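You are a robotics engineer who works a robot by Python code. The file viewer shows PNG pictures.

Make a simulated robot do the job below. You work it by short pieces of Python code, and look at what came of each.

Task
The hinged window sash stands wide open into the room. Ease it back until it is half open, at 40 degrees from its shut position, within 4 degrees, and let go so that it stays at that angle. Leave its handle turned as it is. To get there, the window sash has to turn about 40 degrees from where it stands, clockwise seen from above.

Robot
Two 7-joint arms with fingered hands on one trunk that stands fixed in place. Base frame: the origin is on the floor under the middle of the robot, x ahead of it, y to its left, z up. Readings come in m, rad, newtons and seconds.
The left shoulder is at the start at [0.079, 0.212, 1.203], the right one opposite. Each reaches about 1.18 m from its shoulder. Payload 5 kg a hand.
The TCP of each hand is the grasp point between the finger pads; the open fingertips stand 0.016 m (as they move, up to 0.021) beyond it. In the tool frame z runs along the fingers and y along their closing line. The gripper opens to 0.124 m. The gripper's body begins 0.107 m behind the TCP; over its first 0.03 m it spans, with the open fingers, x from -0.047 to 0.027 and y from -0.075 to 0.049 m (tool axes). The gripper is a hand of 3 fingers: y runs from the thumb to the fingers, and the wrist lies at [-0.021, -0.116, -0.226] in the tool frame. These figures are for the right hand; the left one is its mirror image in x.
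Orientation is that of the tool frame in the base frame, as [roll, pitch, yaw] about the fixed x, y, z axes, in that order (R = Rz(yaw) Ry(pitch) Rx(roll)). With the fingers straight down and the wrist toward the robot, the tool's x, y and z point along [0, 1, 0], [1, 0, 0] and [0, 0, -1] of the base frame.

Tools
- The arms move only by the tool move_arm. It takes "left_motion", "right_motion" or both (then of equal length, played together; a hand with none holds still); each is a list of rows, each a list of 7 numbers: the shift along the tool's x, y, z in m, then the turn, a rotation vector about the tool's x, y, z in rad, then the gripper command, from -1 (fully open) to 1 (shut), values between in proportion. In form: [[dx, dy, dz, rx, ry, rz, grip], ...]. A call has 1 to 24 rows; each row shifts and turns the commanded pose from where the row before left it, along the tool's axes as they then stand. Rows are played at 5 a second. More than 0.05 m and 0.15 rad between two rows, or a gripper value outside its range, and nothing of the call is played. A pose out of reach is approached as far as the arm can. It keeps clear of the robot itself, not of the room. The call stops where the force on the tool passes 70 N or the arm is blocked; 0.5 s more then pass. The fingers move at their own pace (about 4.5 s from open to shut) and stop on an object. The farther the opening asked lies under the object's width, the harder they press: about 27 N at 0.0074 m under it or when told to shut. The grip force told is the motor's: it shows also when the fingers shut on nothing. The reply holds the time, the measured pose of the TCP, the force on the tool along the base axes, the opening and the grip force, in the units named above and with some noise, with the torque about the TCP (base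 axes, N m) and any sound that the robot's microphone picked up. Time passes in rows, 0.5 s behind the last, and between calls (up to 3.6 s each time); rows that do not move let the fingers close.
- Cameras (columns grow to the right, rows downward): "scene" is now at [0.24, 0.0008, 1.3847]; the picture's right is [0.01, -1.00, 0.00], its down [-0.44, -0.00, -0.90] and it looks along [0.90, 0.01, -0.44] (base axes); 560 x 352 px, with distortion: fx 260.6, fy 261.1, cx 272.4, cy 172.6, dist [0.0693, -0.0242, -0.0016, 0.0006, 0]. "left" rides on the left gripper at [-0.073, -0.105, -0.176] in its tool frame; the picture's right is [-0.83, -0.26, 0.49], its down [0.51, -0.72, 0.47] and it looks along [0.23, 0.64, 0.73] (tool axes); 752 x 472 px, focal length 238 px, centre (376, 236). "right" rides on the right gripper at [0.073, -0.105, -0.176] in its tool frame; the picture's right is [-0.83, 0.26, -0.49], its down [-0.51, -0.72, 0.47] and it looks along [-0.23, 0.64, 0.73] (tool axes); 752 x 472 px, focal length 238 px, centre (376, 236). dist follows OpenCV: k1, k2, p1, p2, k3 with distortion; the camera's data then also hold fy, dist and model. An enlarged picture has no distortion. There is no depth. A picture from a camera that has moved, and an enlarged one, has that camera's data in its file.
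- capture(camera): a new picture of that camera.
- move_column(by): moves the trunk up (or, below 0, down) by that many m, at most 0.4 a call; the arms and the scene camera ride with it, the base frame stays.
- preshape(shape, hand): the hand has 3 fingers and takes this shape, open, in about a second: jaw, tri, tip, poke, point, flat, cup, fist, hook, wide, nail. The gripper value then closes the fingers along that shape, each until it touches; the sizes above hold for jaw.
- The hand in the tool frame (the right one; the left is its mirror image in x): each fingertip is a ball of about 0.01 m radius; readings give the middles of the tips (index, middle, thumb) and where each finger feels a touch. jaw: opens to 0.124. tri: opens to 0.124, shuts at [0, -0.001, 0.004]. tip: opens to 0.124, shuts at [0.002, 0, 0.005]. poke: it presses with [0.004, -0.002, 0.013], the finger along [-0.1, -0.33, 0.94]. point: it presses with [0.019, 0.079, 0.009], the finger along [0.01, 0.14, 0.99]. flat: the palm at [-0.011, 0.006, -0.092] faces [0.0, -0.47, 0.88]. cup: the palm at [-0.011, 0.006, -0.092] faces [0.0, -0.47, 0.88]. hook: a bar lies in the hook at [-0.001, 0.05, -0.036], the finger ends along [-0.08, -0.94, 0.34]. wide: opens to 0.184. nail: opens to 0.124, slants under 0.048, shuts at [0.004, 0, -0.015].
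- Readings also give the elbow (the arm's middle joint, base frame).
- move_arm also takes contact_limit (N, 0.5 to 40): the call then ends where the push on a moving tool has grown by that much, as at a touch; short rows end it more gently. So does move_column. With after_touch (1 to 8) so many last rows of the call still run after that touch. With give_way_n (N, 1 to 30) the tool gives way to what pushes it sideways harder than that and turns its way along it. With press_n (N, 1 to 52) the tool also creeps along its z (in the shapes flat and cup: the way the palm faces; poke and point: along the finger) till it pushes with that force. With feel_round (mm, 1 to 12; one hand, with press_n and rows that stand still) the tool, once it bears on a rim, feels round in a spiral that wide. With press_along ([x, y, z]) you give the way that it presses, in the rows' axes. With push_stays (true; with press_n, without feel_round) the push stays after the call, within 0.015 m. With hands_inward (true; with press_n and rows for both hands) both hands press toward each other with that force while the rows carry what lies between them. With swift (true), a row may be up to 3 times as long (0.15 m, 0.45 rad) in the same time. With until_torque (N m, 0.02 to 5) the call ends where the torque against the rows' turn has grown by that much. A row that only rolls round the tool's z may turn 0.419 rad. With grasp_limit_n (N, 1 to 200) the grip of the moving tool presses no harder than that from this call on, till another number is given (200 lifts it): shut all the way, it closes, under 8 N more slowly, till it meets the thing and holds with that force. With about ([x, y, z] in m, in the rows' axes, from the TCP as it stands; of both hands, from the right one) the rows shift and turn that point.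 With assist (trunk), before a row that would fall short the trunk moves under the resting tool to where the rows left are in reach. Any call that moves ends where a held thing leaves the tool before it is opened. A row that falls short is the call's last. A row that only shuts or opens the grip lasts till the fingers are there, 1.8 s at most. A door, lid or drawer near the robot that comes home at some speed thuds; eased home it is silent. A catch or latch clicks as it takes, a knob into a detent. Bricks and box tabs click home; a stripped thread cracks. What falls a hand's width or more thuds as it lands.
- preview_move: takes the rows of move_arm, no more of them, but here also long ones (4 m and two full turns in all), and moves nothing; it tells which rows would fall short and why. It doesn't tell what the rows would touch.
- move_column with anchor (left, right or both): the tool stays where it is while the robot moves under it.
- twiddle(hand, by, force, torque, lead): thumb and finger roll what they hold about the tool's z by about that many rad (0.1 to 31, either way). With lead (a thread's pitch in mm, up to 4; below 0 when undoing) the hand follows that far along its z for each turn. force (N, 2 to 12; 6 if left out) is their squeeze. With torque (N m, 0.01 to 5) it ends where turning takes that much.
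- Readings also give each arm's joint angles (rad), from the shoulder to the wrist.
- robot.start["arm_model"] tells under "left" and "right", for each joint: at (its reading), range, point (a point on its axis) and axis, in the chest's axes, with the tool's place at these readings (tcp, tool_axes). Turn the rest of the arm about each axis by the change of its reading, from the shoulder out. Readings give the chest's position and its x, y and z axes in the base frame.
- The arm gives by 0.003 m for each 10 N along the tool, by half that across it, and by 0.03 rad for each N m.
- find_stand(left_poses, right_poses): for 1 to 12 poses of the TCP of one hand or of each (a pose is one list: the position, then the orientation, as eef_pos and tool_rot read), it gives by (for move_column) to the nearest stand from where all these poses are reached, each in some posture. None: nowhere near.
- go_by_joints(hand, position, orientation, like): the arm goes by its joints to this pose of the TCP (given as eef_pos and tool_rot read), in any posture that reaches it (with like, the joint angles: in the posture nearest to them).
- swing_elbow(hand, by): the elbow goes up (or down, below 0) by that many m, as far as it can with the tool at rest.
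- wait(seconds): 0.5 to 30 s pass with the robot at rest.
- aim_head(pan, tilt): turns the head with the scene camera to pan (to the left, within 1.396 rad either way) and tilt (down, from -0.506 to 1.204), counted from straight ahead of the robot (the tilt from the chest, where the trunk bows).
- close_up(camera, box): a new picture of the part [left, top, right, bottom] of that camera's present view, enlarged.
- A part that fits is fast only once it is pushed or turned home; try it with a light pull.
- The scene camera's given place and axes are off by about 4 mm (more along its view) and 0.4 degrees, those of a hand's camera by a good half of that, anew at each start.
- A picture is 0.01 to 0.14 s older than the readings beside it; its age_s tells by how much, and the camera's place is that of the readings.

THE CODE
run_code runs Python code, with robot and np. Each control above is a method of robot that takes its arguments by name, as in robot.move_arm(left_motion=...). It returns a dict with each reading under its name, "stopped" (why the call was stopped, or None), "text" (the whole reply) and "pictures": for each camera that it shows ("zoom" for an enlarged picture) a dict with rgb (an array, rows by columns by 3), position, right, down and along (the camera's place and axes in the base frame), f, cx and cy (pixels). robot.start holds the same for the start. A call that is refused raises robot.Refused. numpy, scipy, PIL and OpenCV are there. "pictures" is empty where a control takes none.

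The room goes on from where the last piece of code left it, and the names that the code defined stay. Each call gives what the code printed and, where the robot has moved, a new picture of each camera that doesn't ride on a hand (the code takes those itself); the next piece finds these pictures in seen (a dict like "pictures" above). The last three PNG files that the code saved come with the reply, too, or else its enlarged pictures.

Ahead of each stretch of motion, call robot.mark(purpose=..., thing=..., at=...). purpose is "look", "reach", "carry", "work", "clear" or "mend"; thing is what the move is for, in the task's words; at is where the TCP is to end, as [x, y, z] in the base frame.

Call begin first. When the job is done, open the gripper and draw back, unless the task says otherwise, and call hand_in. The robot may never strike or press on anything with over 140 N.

Request:
begin()

```text
The code runs in /workdir/runs/start0.
clock: 0.0
left_eef_pos: [0.5605, 0.2188, 1.5605]
left_tool_rot: [-3.141, -0.001, 1.571]
left_ft_force: [0.6, -0.6, -1.1]
left_ft_torque: [-0.01, 0.0, -0.01]
left_finger_gap: 0.1238
left_grasp_force: 0.0
left_shape: jaw
left_fingertips: [[-0.0089, 0.0707, 0.0042], [0.0162, 0.0712, 0.0047], [0.0004, -0.0716, 0.0022]]
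left_joint angles: [0.346, 2.416, 1.0, 1.616, 2.105, -1.534, 0.719]
left_elbow: [0.1648, 0.5064, 1.5695]
right_eef_pos: [0.5674, -0.2008, 1.5638]
right_tool_rot: [-3.141, 0.001, 1.572]
right_ft_force: [-0.3, 0.4, 0.2]
right_ft_torque: [0.0, 0.0, 0.01]
right_finger_gap: 0.1237
right_grasp_force: 0.2
right_shape: jaw
right_fingertips: [[0.009, 0.0707, 0.0037], [-0.0162, 0.0719, 0.0047], [-0.0001, -0.0716, 0.0024]]
right_joint angles: [0.421, 2.499, 0.86, 1.599, -0.941, 1.445, -2.463]
right_elbow: [0.1396, -0.4784, 1.6006]
trunk travel left (down, up): [-0.398, 0.165]
chest position: [0.0612, 0.0004, 1.2137]
chest axes: [[0.8677, 0.0, -0.4971], [0.0, 1.0, 0.0], [0.4971, 0.0, 0.8677]]
head pan, tilt: [0.009, 0.457]
at 0 s; pictures: scene
```

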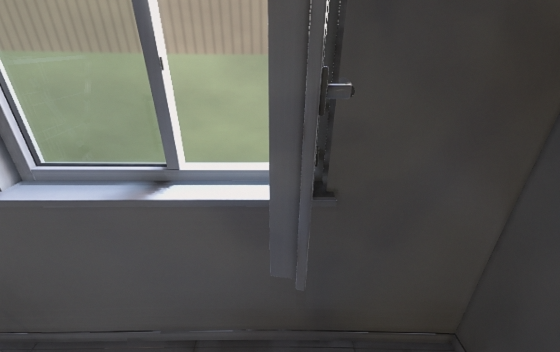

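```python
import cv2, json
from PIL import Image
print(robot.start.keys())
print(robot.start['arm_model'])
P={}
for c in ['scene','left','right']:
    r=robot.capture(camera=c)
    p=r['pictures'][c]; P[c]=p
    print(c,{k:v for k,v in p.items() if k!='rgb'})
def save(p,name,s=2,g=0.6):
    im=p['rgb'].astype(np.float32)/255
    im=(im**g*255).astype(np.uint8)
    im=cv2.resize(im,None,fx=s,fy=s,interpolation=cv2.INTER_CUBIC)
    Image.fromarray(im).save(name)
for c in P: save(P[c],c+'0.png')
```

```text
dict_keys(['stopped', 'text', 'clock', 'left_eef_pos', 'left_tool_rot', 'left_ft_force', 'left_ft_torque', 'left_finger_gap', 'left_grasp_force', 'left_shape', 'left_fingertips', 'left_joint angles', 'left_elbow', 'right_eef_pos', 'right_tool_rot', 'right_ft_force', 'right_ft_torque', 'right_finger_gap', 'right_grasp_force', 'right_shape', 'right_fingertips', 'right_joint angles', 'right_elbow', 'trunk travel left (down, up)', 'chest position', 'chest axes', 'head pan, tilt', 'pictures', 'arm_model'])
{'left': {'at': [0.3454, 2.41466, 0.99972, 1.61548, 2.10417, -1.53362, 0.71925], 'range': [[-1.15192, 2.96706], [-0.40143, 2.56563], [-2.56563, 2.56563], [0.03491, 2.51327], [-2.86234, 2.86234], [-2.00713, 2.00713], [-3.00197, 3.00197]], 'point': [[0.02, 0.1279, 0.0], [0.02, 0.2117, 0.0], [-0.0163, 0.3071, 0.1009], [-0.0896, 0.5071, 0.3618], [-0.0515, 0.437, 0.4838], [0.0477, 0.2395, 0.6871], [0.0982, 0.2395, 0.6655]], 'axis': [[0.0, -1.0, 0.0], [0.9409, 0.0, 0.3386], [0.253, -0.6646, -0.7031], [0.9133, 0.4039, -0.0531], [-0.3303, 0.6577, -0.677], [-0.2589, -0.7528, -0.6051], [-0.9194, -0.0001, 0.3934]], 'slides': [False, False, False, False, False, False, False], 'tcp': [0.2603, 0.2181, 0.5491], 'tool_axes': [[-0.0004, 1.0, -0.0007], [0.8675, 0.0007, 0.4975], [0.4975, -0.0004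, -0.8675]]}, 'right': {'at': [0.42062, 2.49949, 0.86027, 1.59785, -0.94003, 1.44566, -2.46196], 'range': [[-1.15192, 2.96706], [-0.40143, 2.56563], [-2.56563, 2.56563], [0.03491, 2.51327], [-2.86234, 2.86234], [-2.00713, 2.00713], [-3.00197, 3.00197]], 'point': [[0.02, -0.128, 0.0], [0.02, -0.2117, 0.0], [-0.027, -0.2977, 0.1049], [-0.1218, -0.4764, 0.3742], [-0.074, -0.4093, 0.4944], [0.0517, -0.2221, 0.6928], [0.1023, -0.2221, 0.6712]], 'axis': [[0.0, -1.0, 0.0], [-0.9128, 0.0, -0.4084], [-0.3271, -0.5988, 0.731], [-0.8515, 0.5223, 0.0469], [0.4186, 0.6231, 0.6607], [-0.247, 0.7782, -0.5774], [0.9194, -0.0001, -0.3934]], 'slides': [False, False, False, False, False, False, False], 'tcp': [0.2644, -0.2008, 0.5548], 'tool_axes': [[0.0003, 1.0, 0.0005], [0.8675, -0.0005, 0.4974], [0.4974, 0.0003, -0.8675]]}}
scene {'position': array([2.4000e-01, 8.0000e-04, 1.3847e+00]), 'right': array([ 0.0087, -1.    ,  0.    ]), 'down': array([-0.442 , -0.0039, -0.897 ]), 'along': array([ 0.897 ,  0.0078, -0.442 ]), 'f': 260.6, 'cx': 272.4, 'cy': 172.6, 'fy': 261.1, 'dist': array([ 0.0693, -0.0242, -0.0016,  0.0006,  0.    ]), 'model': 'radial', 'age_s': 0.039}
left {'position': array([0.4558, 0.1452, 1.7366]), 'right': array([-0.2601, -0.8311, -0.4915]), 'down': array([-0.7228,  0.5051, -0.4716]), 'along': array([ 0.6402,  0.2326, -0.7322]), 'f': 238.5, 'cx': 376.0, 'cy': 236.0, 'age_s': 0.021}
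right {'position': array([ 0.463 , -0.1283,  1.7397]), 'right': array([ 0.2618, -0.8306,  0.4915]), 'down': array([-0.7215, -0.5067, -0.4718]), 'along': array([ 0.6409, -0.2312, -0.7319]), 'f': 238.5, 'cx': 376.0, 'cy': 236.0, 'age_s': 0.032}
at 0 s; pictures: scene0.png, left0.png, right0.png
```

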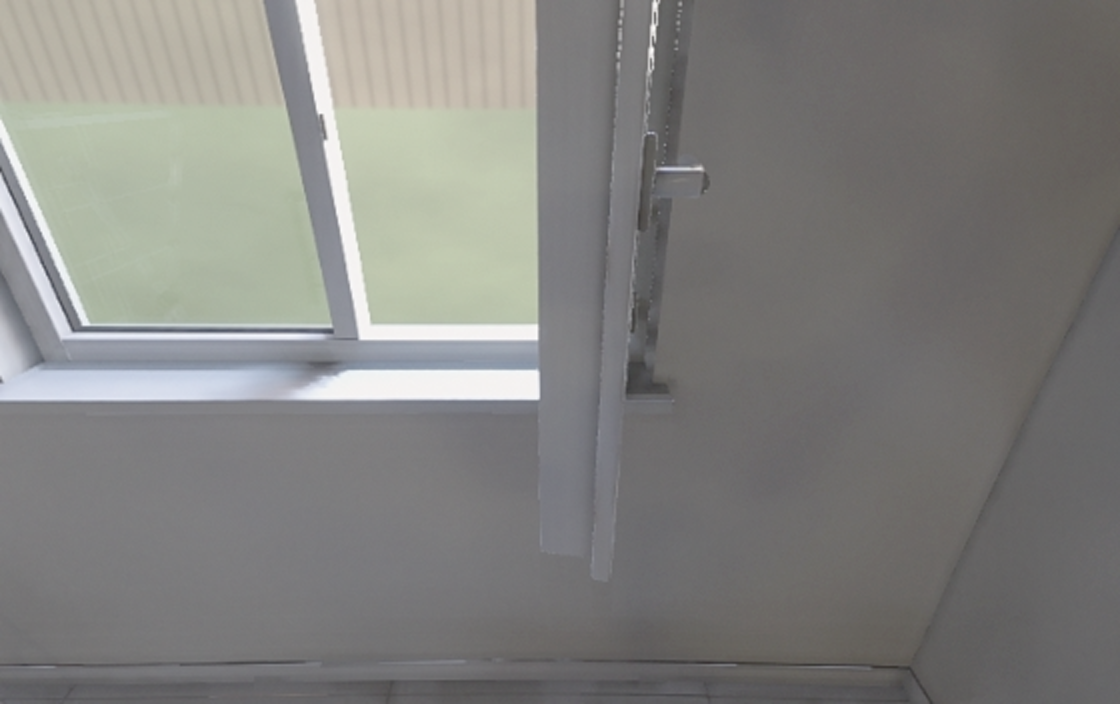

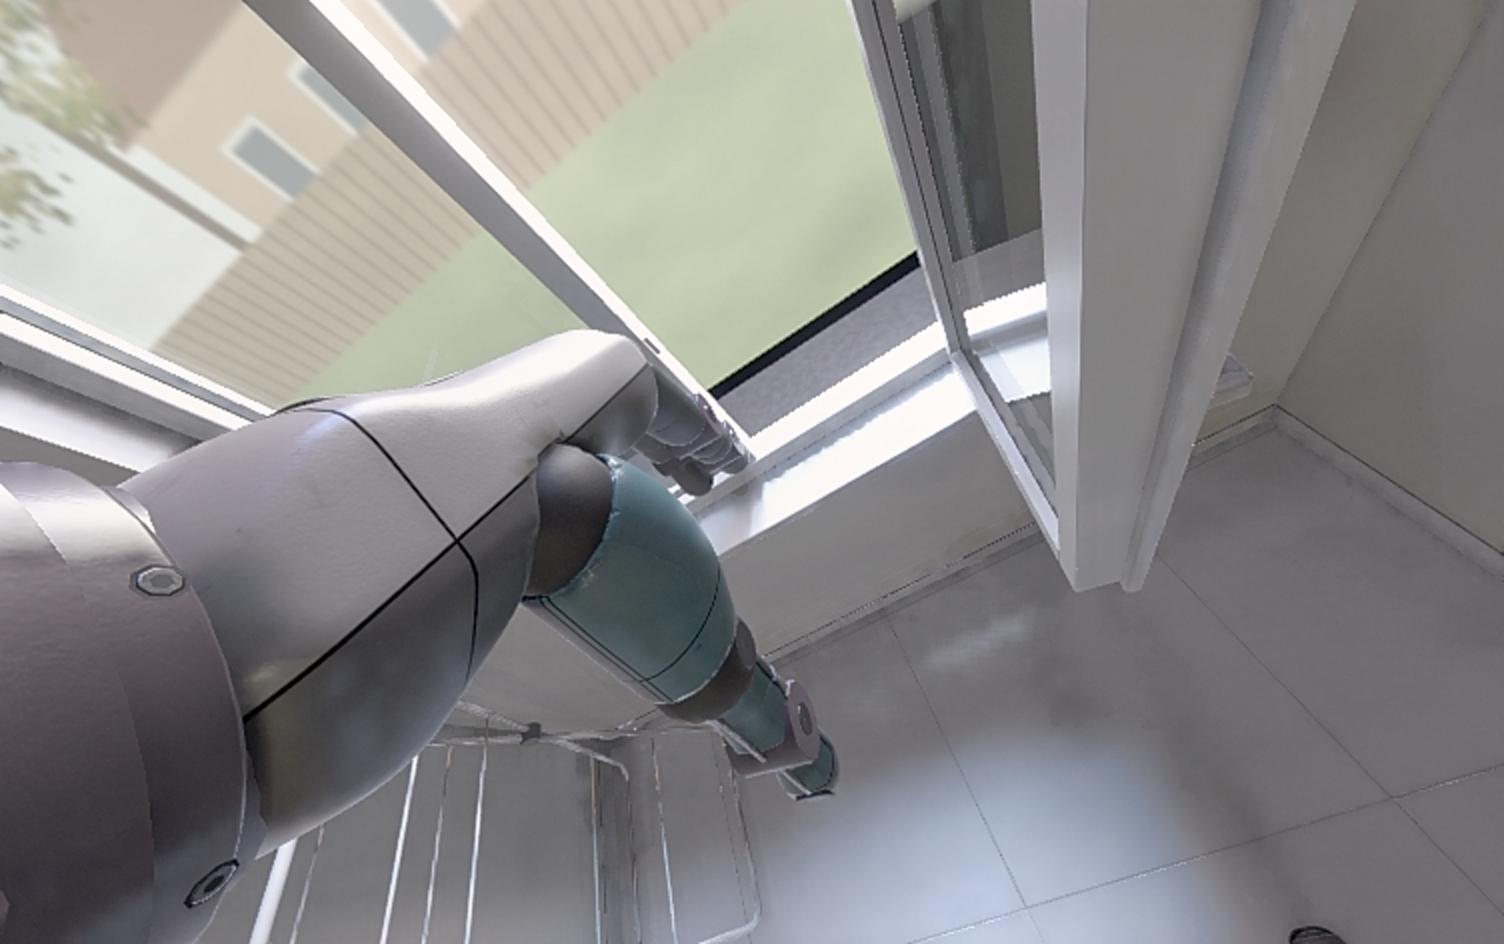

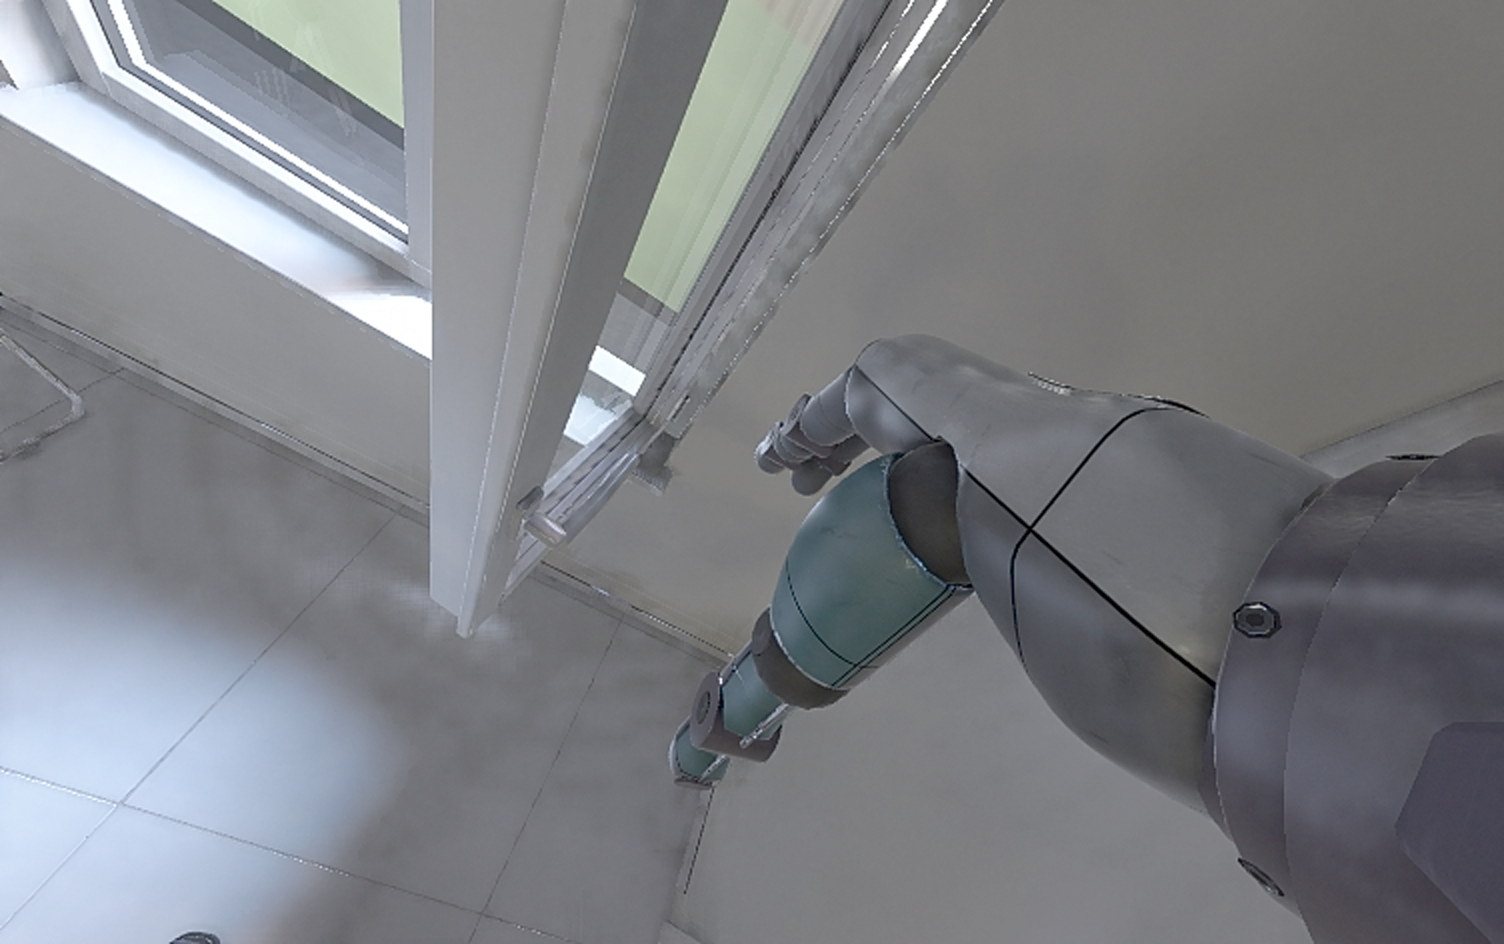

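```python
Z={}
def zoom(name,cam,box,g=0.6,s=1):
    r=robot.close_up(camera=cam,box=box)
    p=r['pictures']['zoom']; Z[name]=p
    print(name,p['rgb'].shape,{k:v for k,v in p.items() if k!='rgb'})
    save(p,name+'.png',s=s,g=g)
    return p
zoom('sA','scene',[250,40,380,150],s=2)
zoom('sB','scene',[250,140,380,310],s=2)
zoom('rA','right',[200,170,380,330],s=2)
```

```text
sA (350, 560, 3) {'position': array([2.4000e-01, 8.0000e-04, 1.3847e+00]), 'right': array([ 0.0087, -1.    ,  0.    ]), 'down': array([-0.442 , -0.0039, -0.897 ]), 'along': array([ 0.897 ,  0.0078, -0.442 ]), 'f': 846.7, 'cx': 143.6, 'cy': 422.0, 'age_s': 0.039}
sB (350, 560, 3) {'position': array([2.4000e-01, 8.0000e-04, 1.3847e+00]), 'right': array([ 0.0087, -1.    ,  0.    ]), 'down': array([-0.442 , -0.0039, -0.897 ]), 'along': array([ 0.897 ,  0.0078, -0.442 ]), 'f': 544.0, 'cx': 192.4, 'cy': 67.8, 'age_s': 0.039}
rA (472, 752, 3) {'position': array([ 0.463 , -0.1283,  1.7397]), 'right': array([ 0.2618, -0.8306,  0.4915]), 'down': array([-0.7215, -0.5067, -0.4718]), 'along': array([ 0.6409, -0.2312, -0.7319]), 'f': 703.7, 'cx': 629.7, 'cy': 194.7, 'age_s': 0.032}
at 0 s; pictures: sA.png, sB.png, rA.png
```

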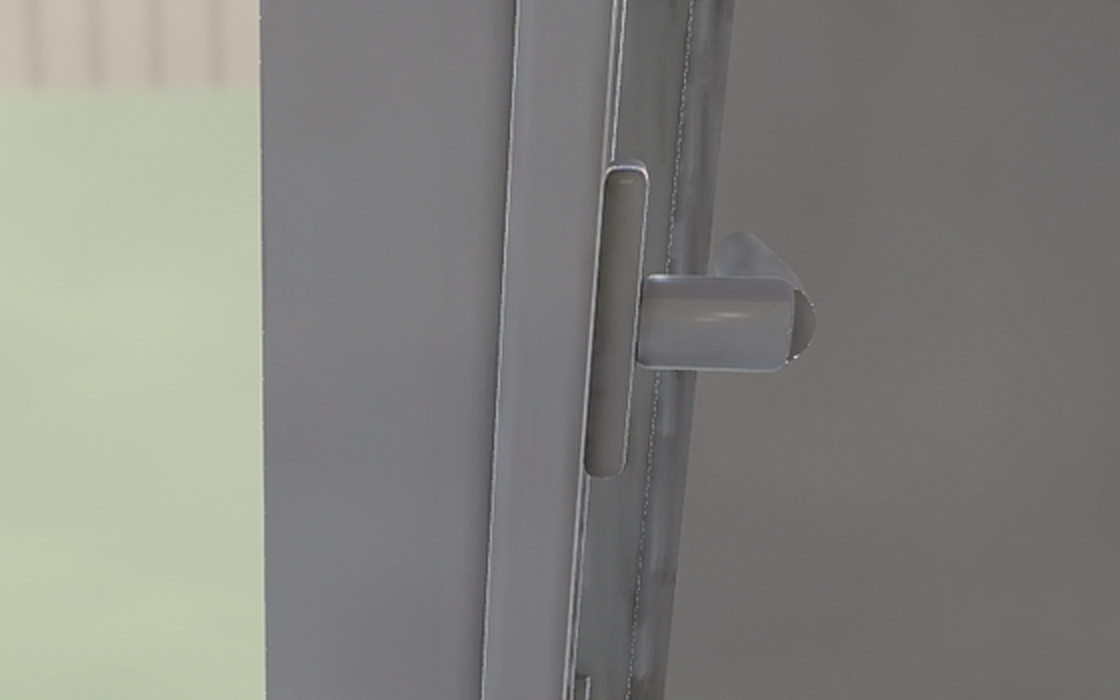

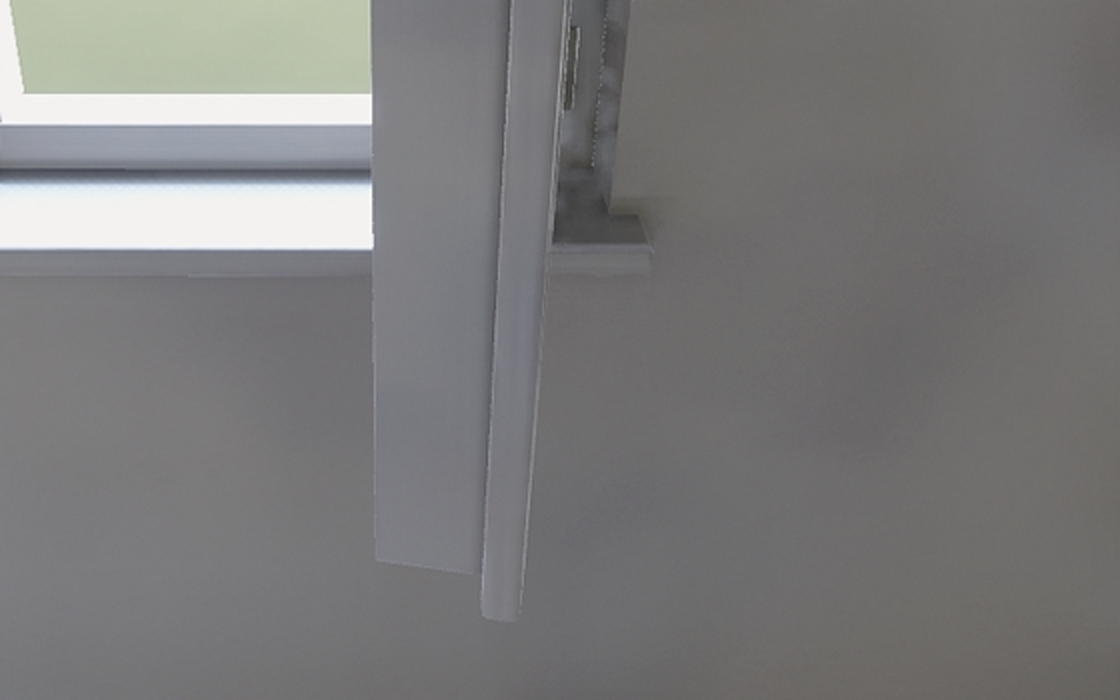

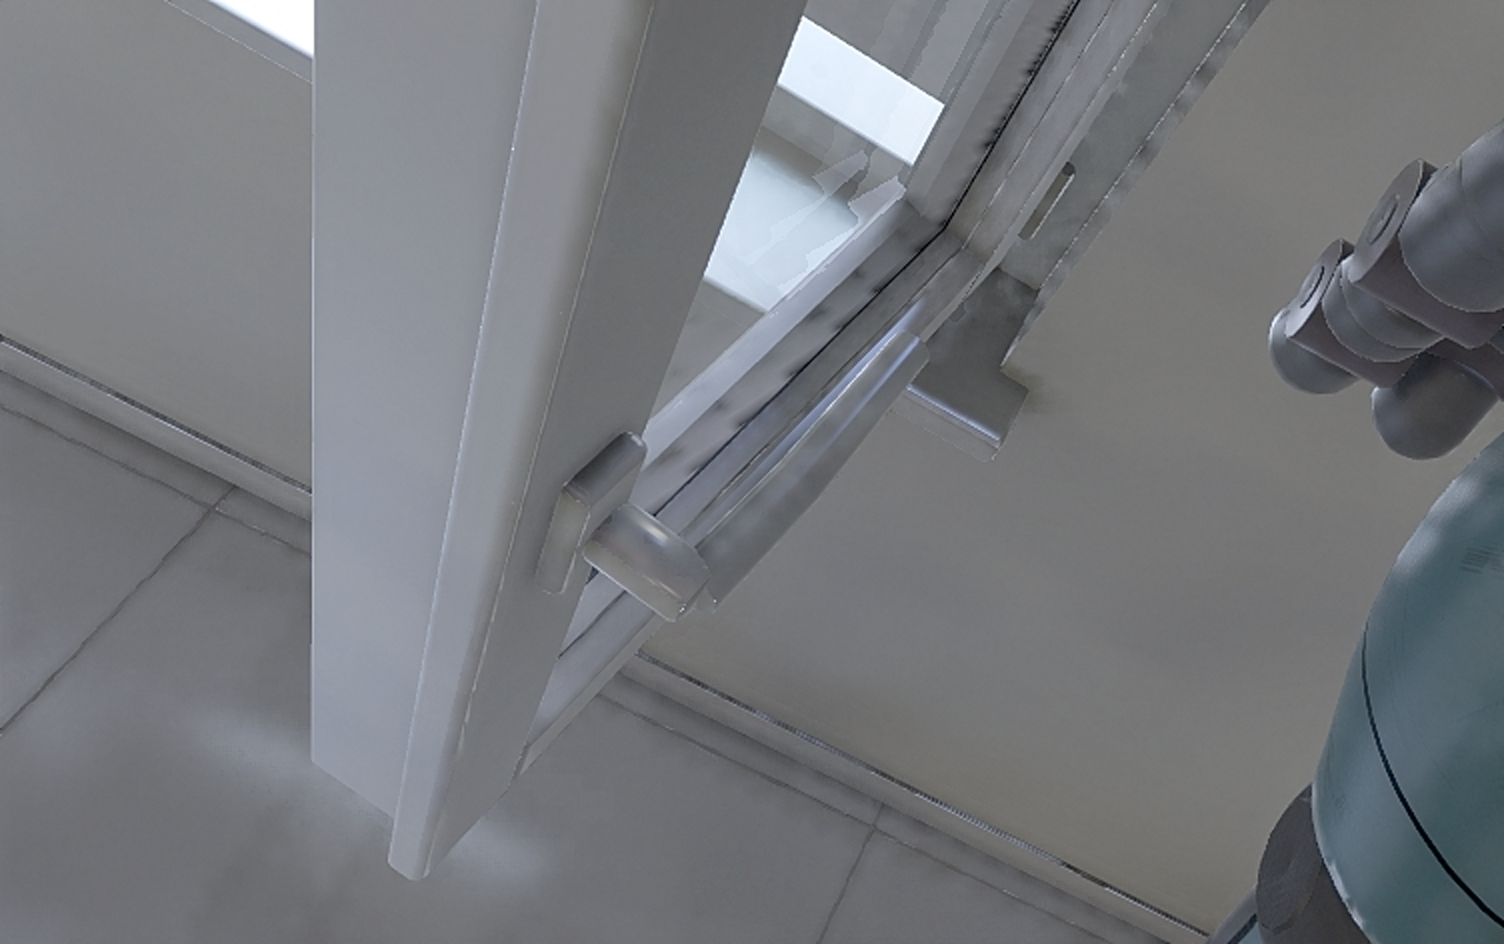

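```python
zoom('lA','left',[440,140,660,310],s=2)
zoom('lB','left',[300,130,520,280],s=2)
zoom('sC','scene',[0,100,280,230],s=2)
```

```text
lA (472, 752, 3) {'position': array([0.4558, 0.1452, 1.7366]), 'right': array([-0.2601, -0.8311, -0.4915]), 'down': array([-0.7228,  0.5051, -0.4716]), 'along': array([ 0.6402,  0.2326, -0.7322]), 'f': 662.3, 'cx': -107.1, 'cy': 266.5, 'age_s': 0.021}
lB (472, 752, 3) {'position': array([0.4558, 0.1452, 1.7366]), 'right': array([-0.2601, -0.8311, -0.4915]), 'down': array([-0.7228,  0.5051, -0.4716]), 'along': array([ 0.6402,  0.2326, -0.7322]), 'f': 750.6, 'cx': 269.0, 'cy': 333.5, 'age_s': 0.021}
sC (350, 560, 3) {'position': array([2.4000e-01, 8.0000e-04, 1.3847e+00]), 'right': array([ 0.0087, -1.    ,  0.    ]), 'down': array([-0.442 , -0.0039, -0.897 ]), 'along': array([ 0.897 ,  0.0078, -0.442 ]), 'f': 543.2, 'cx': 544.1, 'cy': 190.4, 'age_s': 0.039}
at 0 s; pictures: lA.png, lB.png, sC.png
```

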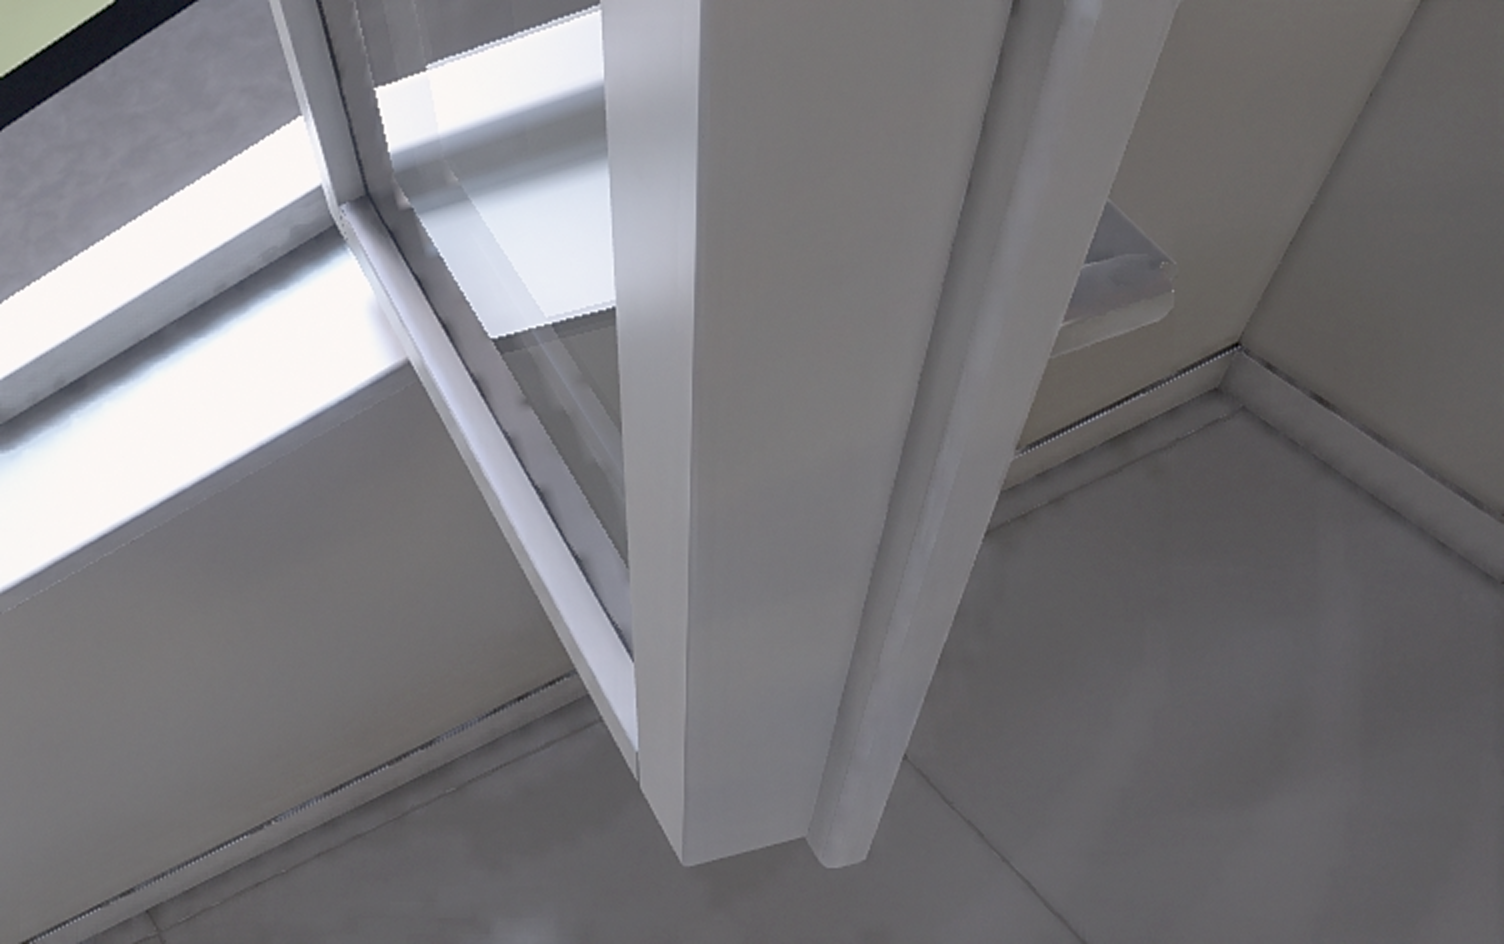

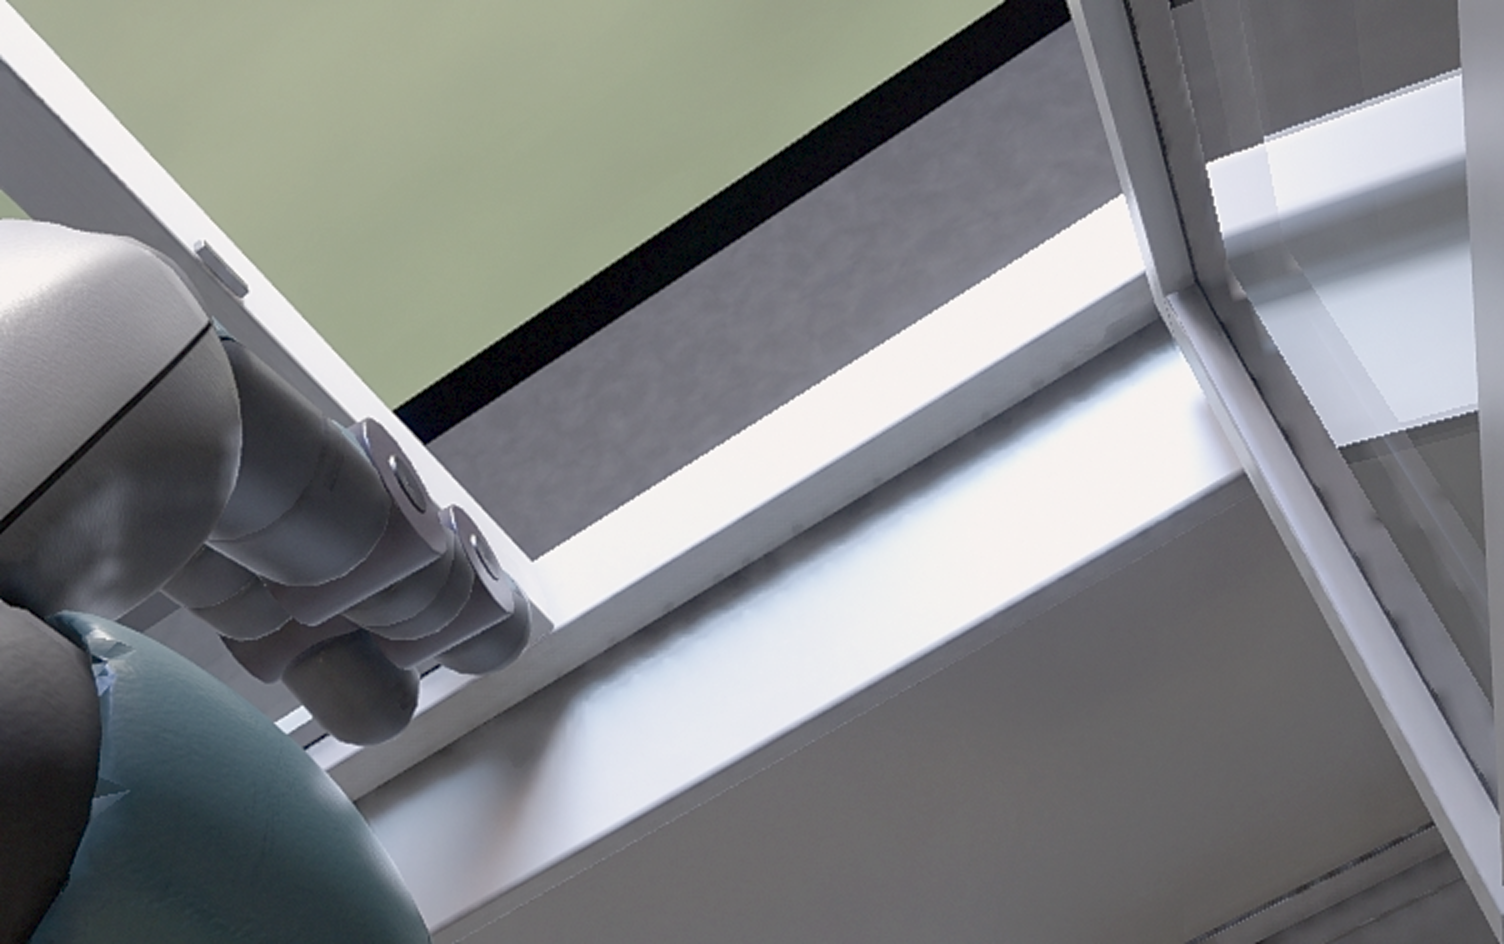

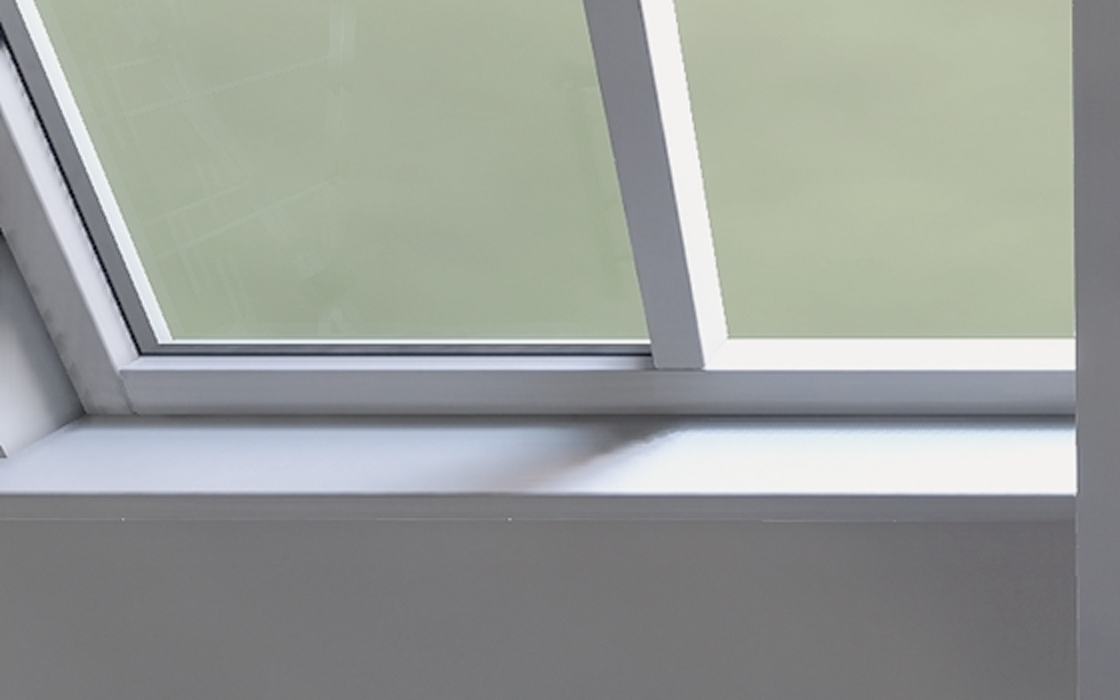

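```python
np.set_printoptions(precision=4,suppress=True)
def ray(p,u,v,s=2):
    u=(u+0.5)/s-0.5; v=(v+0.5)/s-0.5
    if 'dist' in p:
        K=np.array([[p['f'],0,p['cx']],[0,p['fy'],p['cy']],[0,0,1]])
        x,y=cv2.undistortPoints(np.array([[[u,v]]],float),K,np.array(p['dist']))[0,0]
    else:
        x=(u-p['cx'])/p['f']; y=(v-p['cy'])/p['f']
    d=x*np.array(p['right'])+y*np.array(p['down'])+np.array(p['along'])
    return np.array(p['position']),d/np.linalg.norm(d)
def tri(*obs):
    A=np.zeros((3,3));b=np.zeros(3);R=[]
    for n,u,v in obs:
        o,d=ray(Z[n] if n in Z else P[n],u,v);R.append((o,d))
        M=np.eye(3)-np.outer(d,d);A+=M;b+=M@o
    X=np.linalg.solve(A,b)
    return X,np.array([np.linalg.norm(np.cross(X-o,d)) for o,d in R])
def onz(n,u,v,z):
    o,d=ray(Z[n] if n in Z else P[n],u,v);return o+d*(z-o[2])/d[2]
def proj(p,X,s=2):
    X=np.atleast_2d(X)-p['position']
    c=np.stack([X@p['right'],X@p['down'],X@p['along']],1)
    if 'dist' in p:
        K=np.array([[p['f'],0,p['cx']],[0,p['fy'],p['cy']],[0,0,1]])
        uv=cv2.projectPoints(c,np.zeros(3),np.zeros(3),K,np.array(p['dist']))[0][:,0]
    else:
        uv=c[:,:2]/c[:,2:]*p['f']+[p['cx'],p['cy']]
    return (uv+0.5)*s-0.5
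print('outer bottom corner',tri(('sB',377,561),('rA',313,761),('lA',686,865)))
print('lip corner inner',tri(('sB',519,621),('rA',420,881),('lA',867,860)))
print('lip corner outer',tri(('sB',482,616),('rA',388,864),('lA',828,869)))
print('sill right corner top',tri(('sB',653,248),('rA',1001,444),('lA',1173,264)))
print('hinge top',tri(('sB',575,28),('rA',1069,168)))
print('hinge bot',tri(('sB',569,110),('rA',1025,237)))
print('mullion foot',tri(('sC',705,369),('lB',554,628)))
print('mullion foot outer',tri(('sC',728,338),('lB',533,561)))
print('handle tip',tri(('sA',738,255),('rA',915,345)))
print('handle neck end',tri(('sA',792,324),('rA',692,590)))
print('handle neck base',tri(('sA',642,322),('rA',606,530)))
print('plate top',tri(('sA',628,168),('rA',578,492)))
print('left frame foot',tri(('sC',85,414),('right',80,82)))
print('left glass corner',tri(('sC',140,354),('right',118,66)))
print('room corner',tri(('scene',911,668),('lA',1240,346)))
```

```text
outer bottom corner (array([0.6482, 0.006 , 0.9367]), array([0.0029, 0.0031, 0.0014]))
lip corner inner (array([ 0.6211, -0.0649,  0.9246]), array([0.0026, 0.0036, 0.0032]))
lip corner outer (array([ 0.6231, -0.0476,  0.9256]), array([0.0035, 0.0039, 0.002 ]))
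sill right corner top (array([ 0.7752, -0.1937,  1.1217]), array([0.0805, 0.0857, 0.0707]))
hinge top (array([ 1.1587, -0.1635,  1.0401]), array([0.0023, 0.0023]))
hinge bot (array([ 1.1538, -0.1639,  0.9612]), array([0.0029, 0.0029]))
mullion foot (array([1.1855, 0.38  , 0.9307]), array([0.0005, 0.0005]))
mullion foot outer (array([1.2522, 0.3766, 0.9342]), array([0.0016, 0.0016]))
handle tip (array([ 0.7654, -0.1308,  1.3193]), array([0.0034, 0.0034]))
handle neck end (array([ 0.6458, -0.1137,  1.3193]), array([0.0012, 0.0012]))
handle neck base (array([ 0.6511, -0.0817,  1.3184]), array([0.003, 0.003]))
plate top (array([ 0.6417, -0.0736,  1.3528]), array([0.0029, 0.0029]))
left frame foot (array([1.1735, 0.991 , 0.884 ]), array([0.0024, 0.0024]))
left glass corner (array([1.2067, 0.9443, 0.9338]), array([0.0021, 0.0021]))
room corner (array([ 1.0691, -0.8647,  0.1197]), array([0.0018, 0.0018]))
at 0 s; pictures: none, as the robot has not moved
```

```python
def ang(a,b): d=b-a; return np.degrees(np.arctan2(d[1],d[0]))
print('sill corner',tri(('sB',653,248),('rA',1001,444)))
a=onz('sC',0,492,0.885);b=onz('sC',1070,494,0.885);print('sill scene',a,b,ang(b,a))
a=onz('lB',435,929,0.885);b=onz('lB',1243,466,0.885);print('sill left',a,b,ang(b,a))
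a=onz('right',2,117,0.885);b=onz('right',429,359,0.885);print('sill right',a,b,ang(b,a))
a=onz('lB',554,628,0.932);b=onz('lB',1143,269,0.932);print('frame left',a,b,ang(b,a))
a=onz('lA',686,865,0.9367);b=onz('lA',343,236,0.9367);print('sash bottom left',a,b,ang(b,a))
a=onz('rA',654,514,0.985);b=onz('rA',944,229,0.985);print('sash gasket right',a,b,ang(b,a))
a=onz('rA',430,873,0.925);b=onz('rA',962,305,0.925);print('sash bottom right',a,b,ang(b,a))
r=robot.wait(seconds=0.5) if False else None
from scipy.spatial.transform import Rotation as Rot
```

```text
sill corner (array([ 1.0399, -0.2256,  0.8833]), array([0.0027, 0.0027]))
sill scene [1.03   0.9465 0.885 ] [1.0348 0.0238 0.885 ] 90.29831981265858
sill left [1.0365 0.5575 0.885 ] [ 1.0382 -0.068   0.885 ] 90.14893501037855
sill right [1.0311 0.9484 0.885 ] [1.0325 0.2777 0.885 ] 90.12647617116752
frame left [1.1846 0.3791 0.932 ] [ 1.1828 -0.0909  0.932 ] 89.79115780306468
sash bottom left [0.6467 0.0064 0.9367] [ 1.1216 -0.0758  0.9367] 170.17809715025084
sash gasket right [ 0.8189 -0.0657  0.985 ] [ 1.0993 -0.1157  0.985 ] 169.89058408476336
sash bottom right [ 0.6274 -0.07    0.925 ] [ 1.0976 -0.1533  0.925 ] 169.95340599977928
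at 0 s; pictures: none, as the robot has not moved
```

```python
H=np.array([1.156,-0.164,0])
def UN(th):
    a=np.radians(90+th); return np.array([np.cos(a),np.sin(a),0]),np.array([-np.sin(a),np.cos(a),0])
u0,n0=UN(80)
def onplane(nm,uu,vv,noff,th=80):
    u,n=UN(th);o,d=ray(Z[nm] if nm in Z else P[nm],uu,vv)
    X=o+d*((noff-(o-H)@n)/(d@n)); return np.array([(X-H)@u,noff,X[2]])
for q in [('rA',654,2),('rA',522,500),('right',635,5),('rA',805,2),('rA',650,420),('right',727,2)]:
    print(q,onplane(*q,-0.002))
def Rtool(yaw):
    a=np.radians(yaw); z=np.array([np.cos(a),np.sin(a),0]); x=np.array([0,0,1.]); return np.stack([x,np.cross(z,x),z],1)
def rows_from(p0,R0,poses,grips):
    rows=[];p,R=np.array(p0),R0
    for (q,S),g in zip(poses,grips):
        rows.append([*(R.T@(q-p)),*Rot.from_matrix(R.T@S).as_rotvec(),float(g)]);p,R=q,S
    return [[float(x) for x in r] for r in rows]
ZC=1.425; UC=0.508
TIP=np.array([0,0.012,0.005])
def push_pose(th,gap=0.0):
    u,n=UN(th); R=Rtool(82-(80-th)*0.5)
    c=H+UC*u+(0.01-0.002+gap)*n+[0,0,ZC]
    return c-R@TIP,R
p0=np.array(robot.start['right_eef_pos']);R0=Rot.from_euler('xyz',robot.start['right_tool_rot']).as_matrix()
p1,R1=push_pose(80,0.02)
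print(p1,push_pose(40)[0])
N=20
rv=Rot.from_matrix(R0.T@R1).as_rotvec();print(np.linalg.norm(rv))
ctrl=p1+0.09*n0+[0,0,0.01]
poses=[]
for i in range(1,N+1):
    t=i/N; s=t*t*(3-2*t)
    poses.append(((1-s)**2*p0+2*s*(1-s)*ctrl+s*s*p1,R0@Rot.from_rotvec(rv*s).as_matrix()))
appr=rows_from(p0,R0,poses,[0.92]*N)
print(np.abs(np.array(appr)).max(0))
# clearance of the open-hand box to the sash's inner face
box=np.array([[x,y,z] for x in(-0.037,0.031) for y in(0,0.091) for z in(-0.159,0.015)])
print([round(float((((box@S.T+q)-H)@n0).min()),3) for q,S in poses])
print(robot.preview_move(right_motion=appr)['text'])
full=rows_from(p0,R0,poses[1::2]+[push_pose(t) for t in range(80,39,-5)],[0.92]*30)
print(robot.preview_move(right_motion=full)['text'])
```

```text
('rA', 654, 2) [ 0.5383 -0.002   1.557 ]
('rA', 522, 500) [ 0.539  -0.002   1.3665]
('right', 635, 5) [ 0.5383 -0.002   1.69  ]
('rA', 805, 2) [ 0.4851 -0.002   1.5225]
('rA', 650, 420) [ 0.483  -0.002   1.3336]
('right', 727, 2) [ 0.4849 -0.002   1.6925]
[ 0.6383 -0.1066  1.425 ] [0.8104 0.2212 1.425 ]
1.5767831352212083
[0.0015 0.0056 0.0137 0.0083 0.1173 0.0082 0.92  ]
[0.092, 0.091, 0.089, 0.087, 0.084, 0.081, 0.077, 0.073, 0.068, 0.063, 0.057, 0.051, 0.045, 0.039, 0.033, 0.027, 0.022, 0.019, 0.016, 0.015]
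every row is in reach
right fingertips at the last pose, as now bent (base frame): [[0.709, -0.113, 1.434], [0.71, -0.112, 1.409], [0.567, -0.095, 1.425]]
right hand would fall short: row 17, 18, 19 (row 17: joint 2, 7 at its end (1 is at the shoulder); short by 0.013 m and 0.017 rad; another posture of the arm reaches the last pose; with assist the robot looks for a place from which the rows are in reach)
right fingertips at the last pose, as now bent (base frame): [[0.875, 0.191, 1.434], [0.876, 0.192, 1.409], [0.748, 0.257, 1.425]]
at 0 s; pictures: scene
```

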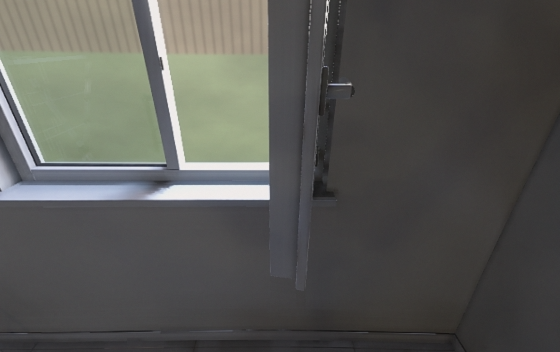

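```python
def Rt(yaw,pitch,roll):
    # pitch: fingers down; roll: 0 handshake, 90 palm down
    R=Rtool(yaw)
    R=R@Rot.from_rotvec([0,-np.radians(pitch),0]).as_matrix()
    return R@Rot.from_rotvec([0,0,-np.radians(roll)]).as_matrix()
print(Rt(0,30,90))
def make(y0,y1,pitch,roll,zc=1.425):
    def pp(th,gap=0.0):
        u,n=UN(th); R=Rt(y0+(y1-y0)*(80-th)/40,pitch,roll)
        c=H+UC*u+(0.01-0.002+gap)*n+[0,0,zc]
        return c-R@TIP,R
    p1,R1=pp(80,0.02)
    rv=Rot.from_matrix(R0.T@R1).as_rotvec()
    ctrl=p1+0.09*n0+[0,0,0.01]
    poses=[]
    for i in range(1,N+1):
        t=i/N; s=t*t*(3-2*t)
        poses.append(((1-s)**2*p0+2*s*(1-s)*ctrl+s*s*p1,R0@Rot.from_rotvec(rv*s).as_matrix()))
    return pp,poses,np.linalg.norm(rv)
for cfg in [(82,62,0,0),(82,62,20,0),(82,62,35,0),(82,62,20,30),(82,62,20,60),(75,55,20,90),(75,55,30,45),(70,50,15,0),(70,55,30,20)]:
    pp,poses,a=make(*cfg)
    full=rows_from(p0,R0,poses[1::2]+[pp(t) for t in range(80,34,-5)],[0.92]*30)
    q,S=pp(40)
    print(cfg,round(a,2),'wrist',q+S@[-0.021,-0.116,-0.226],'cam',q+S@[0.073,-0.105,-0.176],robot.preview_move(right_motion=full)['text'].split('\n')[0])
```

```text
[[ 0.     0.5    0.866]
 [ 1.    -0.     0.   ]
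 [ 0.     0.866 -0.5  ]]
(82, 62, 0, 0) 1.58 wrist [0.6019 0.0761 1.404 ] cam [0.6351 0.1151 1.498 ] right hand would fall short: row 17, 18, 19, 20 (row 17: joint 2, 7 at its end (1 is at the shoulder); short by 0.013 m and 0.017 rad; another posture of the arm reaches the last pose; with assist the robot looks for a place from which the rows are in reach)
(82, 62, 20, 0) 1.23 wrist [0.605  0.0821 1.4843] cam [0.6519 0.1468 1.5555] right hand would fall short: row 17, 18, 19, 20 (row 17: joint 2 at its end (1 is at the shoulder); short by 0.02 m and 0.017 rad; another posture of the arm reaches the last pose; with assist the robot looks for a place from which the rows are in reach)
(82, 62, 35, 0) 0.97 wrist [0.6158 0.1024 1.5403] cam [0.6701 0.181  1.5886] right hand would fall short: row 16, 17, 18, 19, 20 (row 16: joint 2 at its end (1 is at the shoulder); short by 0.007 m and 0.0 rad; another posture of the arm reaches the last pose; with assist the robot looks for a place from which the rows are in reach)
(82, 62, 20, 30) 1.27 wrist [0.6196 0.0506 1.4268] cam [0.6226 0.136  1.4913] right hand would fall short: row 18, 19, 20 (row 18: joint 2 at its end (1 is at the shoulder); short by 0.034 m and 0.035 rad; another posture of the arm reaches the last pose; with assist the robot looks for a place from which the rows are in reach)
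(82, 62, 20, 60) 1.49 wrist [0.6615 0.0132 1.39  ] cam [0.6256 0.1074 1.426 ] right hand would fall short: row 9, 10, 11, 17, 18, 19, 20 (row 9: joint 1, 7 at its end (1 is at the shoulder); short by 0.005 m and 0.052 rad; another posture of the arm reaches the last pose; with assist the robot looks for a place from which the rows are in reach)
(75, 55, 20, 90) 1.73 wrist [ 0.6909 -0.0057  1.3837] cam [0.643  0.0898 1.377 ] right hand would fall short: row 7, 8, 9, 10, 11, 12, 13, 14, 18, 19, 20 (row 7: joint 1, 7 at its end (1 is at the shoulder); short by 0.008 m and 0.087 rad; another posture of the arm reaches the last pose; with assist the robot looks for a place from which the rows are in reach)
(75, 55, 30, 45) 1.16 wrist [0.6164 0.0564 1.4493] cam [0.6145 0.1559 1.4886] right hand would fall short: row 18, 19, 20 (row 18: joint 2 at its end (1 is at the shoulder); short by 0.041 m and 0.035 rad; another posture of the arm reaches the last pose; with assist the robot looks for a place from which the rows are in reach)
(70, 50, 15, 0) 1.35 wrist [0.5784 0.1272 1.4645] cam [0.6335 0.1758 1.5424] right hand would fall short: row 16, 17, 18, 19, 20 (row 16: joint 2 at its end (1 is at the shoulder); short by 0.005 m and 0.0 rad; another posture of the arm reaches the last pose; with assist the robot looks for a place from which the rows are in reach)
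(70, 55, 30, 20) 1.05 wrist [0.5977 0.095  1.4855] cam [0.6311 0.1807 1.5403] right hand would fall short: row 17, 18, 19, 20 (row 17: joint 2 at its end (1 is at the shoulder); short by 0.035 m and 0.017 rad; another posture of the arm reaches the last pose; with assist the robot looks for a place from which the rows are in reach)
at 0 s; pictures: scene
```

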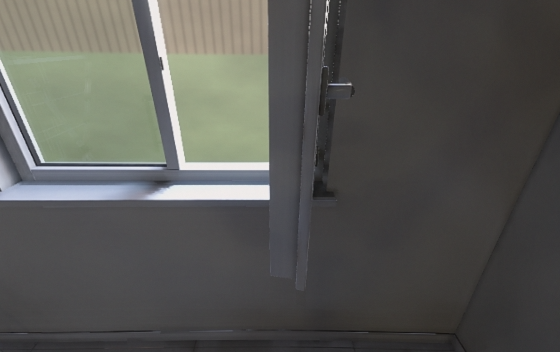

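```python
pL0=np.array(robot.start['left_eef_pos']);RL0=Rot.from_euler('xyz',robot.start['left_tool_rot']).as_matrix()
for q in [('lA',700,2),('lA',601,2),('lA',686,860),('lA',638,750),('left',1089,2),('left',1030,2)]:
    print(q,onplane(*q,-0.079))
def gp(th,pitch,flip,zc,back=0.0,dyaw=0.0,uc=0.510):
    u,n=UN(th)
    R=Rt(th-90+dyaw,pitch,180 if flip else 0)
    return H+(uc+back)*u-0.0405*n+[0,0,zc],R
for cfg in [(0,0,1.5),(20,0,1.5),(35,0,1.5),(45,0,1.5),(0,1,1.5),(20,1,1.5),(35,1,1.5)]:
    p1,R1=gp(80,*cfg,back=0.075)
    rv=Rot.from_matrix(RL0.T@R1).as_rotvec()
    poses=[(pL0+(p1-pL0)*s,RL0@Rot.from_rotvec(rv*s).as_matrix()) for s in np.linspace(0,1,9)[1:]]
    poses+=[gp(t,*cfg) for t in range(80,34,-5)]+[gp(40,*cfg),gp(40,*cfg,back=0.13)]
    full=rows_from(pL0,RL0,poses,[-1]*30)
    print(cfg,round(np.linalg.norm(rv),2),robot.preview_move(left_motion=full)['text'].split('\n')[0])
```

```text
('lA', 700, 2) [ 0.5292 -0.079   1.5101]
('lA', 601, 2) [ 0.486  -0.079   1.4784]
('lA', 686, 860) [ 0.5303 -0.079   0.9424]
('lA', 638, 750) [ 0.4823 -0.079   0.9787]
('left', 1089, 2) [ 0.5308 -0.079   1.6363]
('left', 1030, 2) [ 0.4852 -0.079   1.628 ]
(0, 0, 1.5) 2.2 every row is in reach
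(20, 0, 1.5) 2.03 left hand would fall short: row 18 (row 18: joint 2, 5 at its end (1 is at the shoulder); short by 0.024 m and 0.052 rad; another posture of the arm reaches the last pose; with assist the robot looks for a place from which the rows are in reach)
(35, 0, 1.5) 1.93 left hand would fall short: row 17, 18, 19 (row 17: joint 2 at its end (1 is at the shoulder); short by 0.015 m and 0.035 rad; another posture of the arm reaches the last pose; with assist the robot looks for a place from which the rows are in reach)
(45, 0, 1.5) 1.87 left hand would fall short: row 16, 17, 18, 19, 20 (row 16: joint 2 at its end (1 is at the shoulder); short by 0.004 m and 0.017 rad; another posture of the arm reaches the last pose; with assist the robot looks for a place from which the rows are in reach)
(0, 1, 1.5) 2.0 left hand would fall short: row 7, 8, 9, 10 (row 7: joint 2 at its end (1 is at the shoulder); short by 0.018 m and 0.14 rad; another posture of the arm reaches the last pose; with assist the robot looks for a place from which the rows are in reach)
(20, 1, 1.5) 1.79 left hand would fall short: row 7, 8, 9, 10 (row 7: joint 2 at its end (1 is at the shoulder); short by 0.027 m and 0.175 rad; another posture of the arm reaches the last pose; with assist the robot looks for a place from which the rows are in reach)
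(35, 1, 1.5) 1.65 left hand would fall short: row 6, 7, 8, 9, 10, 11 (row 6: joint 2 at its end (1 is at the shoulder); short by 0.011 m and 0.07 rad; another posture of the arm reaches the last pose; with assist the robot looks for a place from which the rows are in reach)
at 0 s; pictures: scene
```

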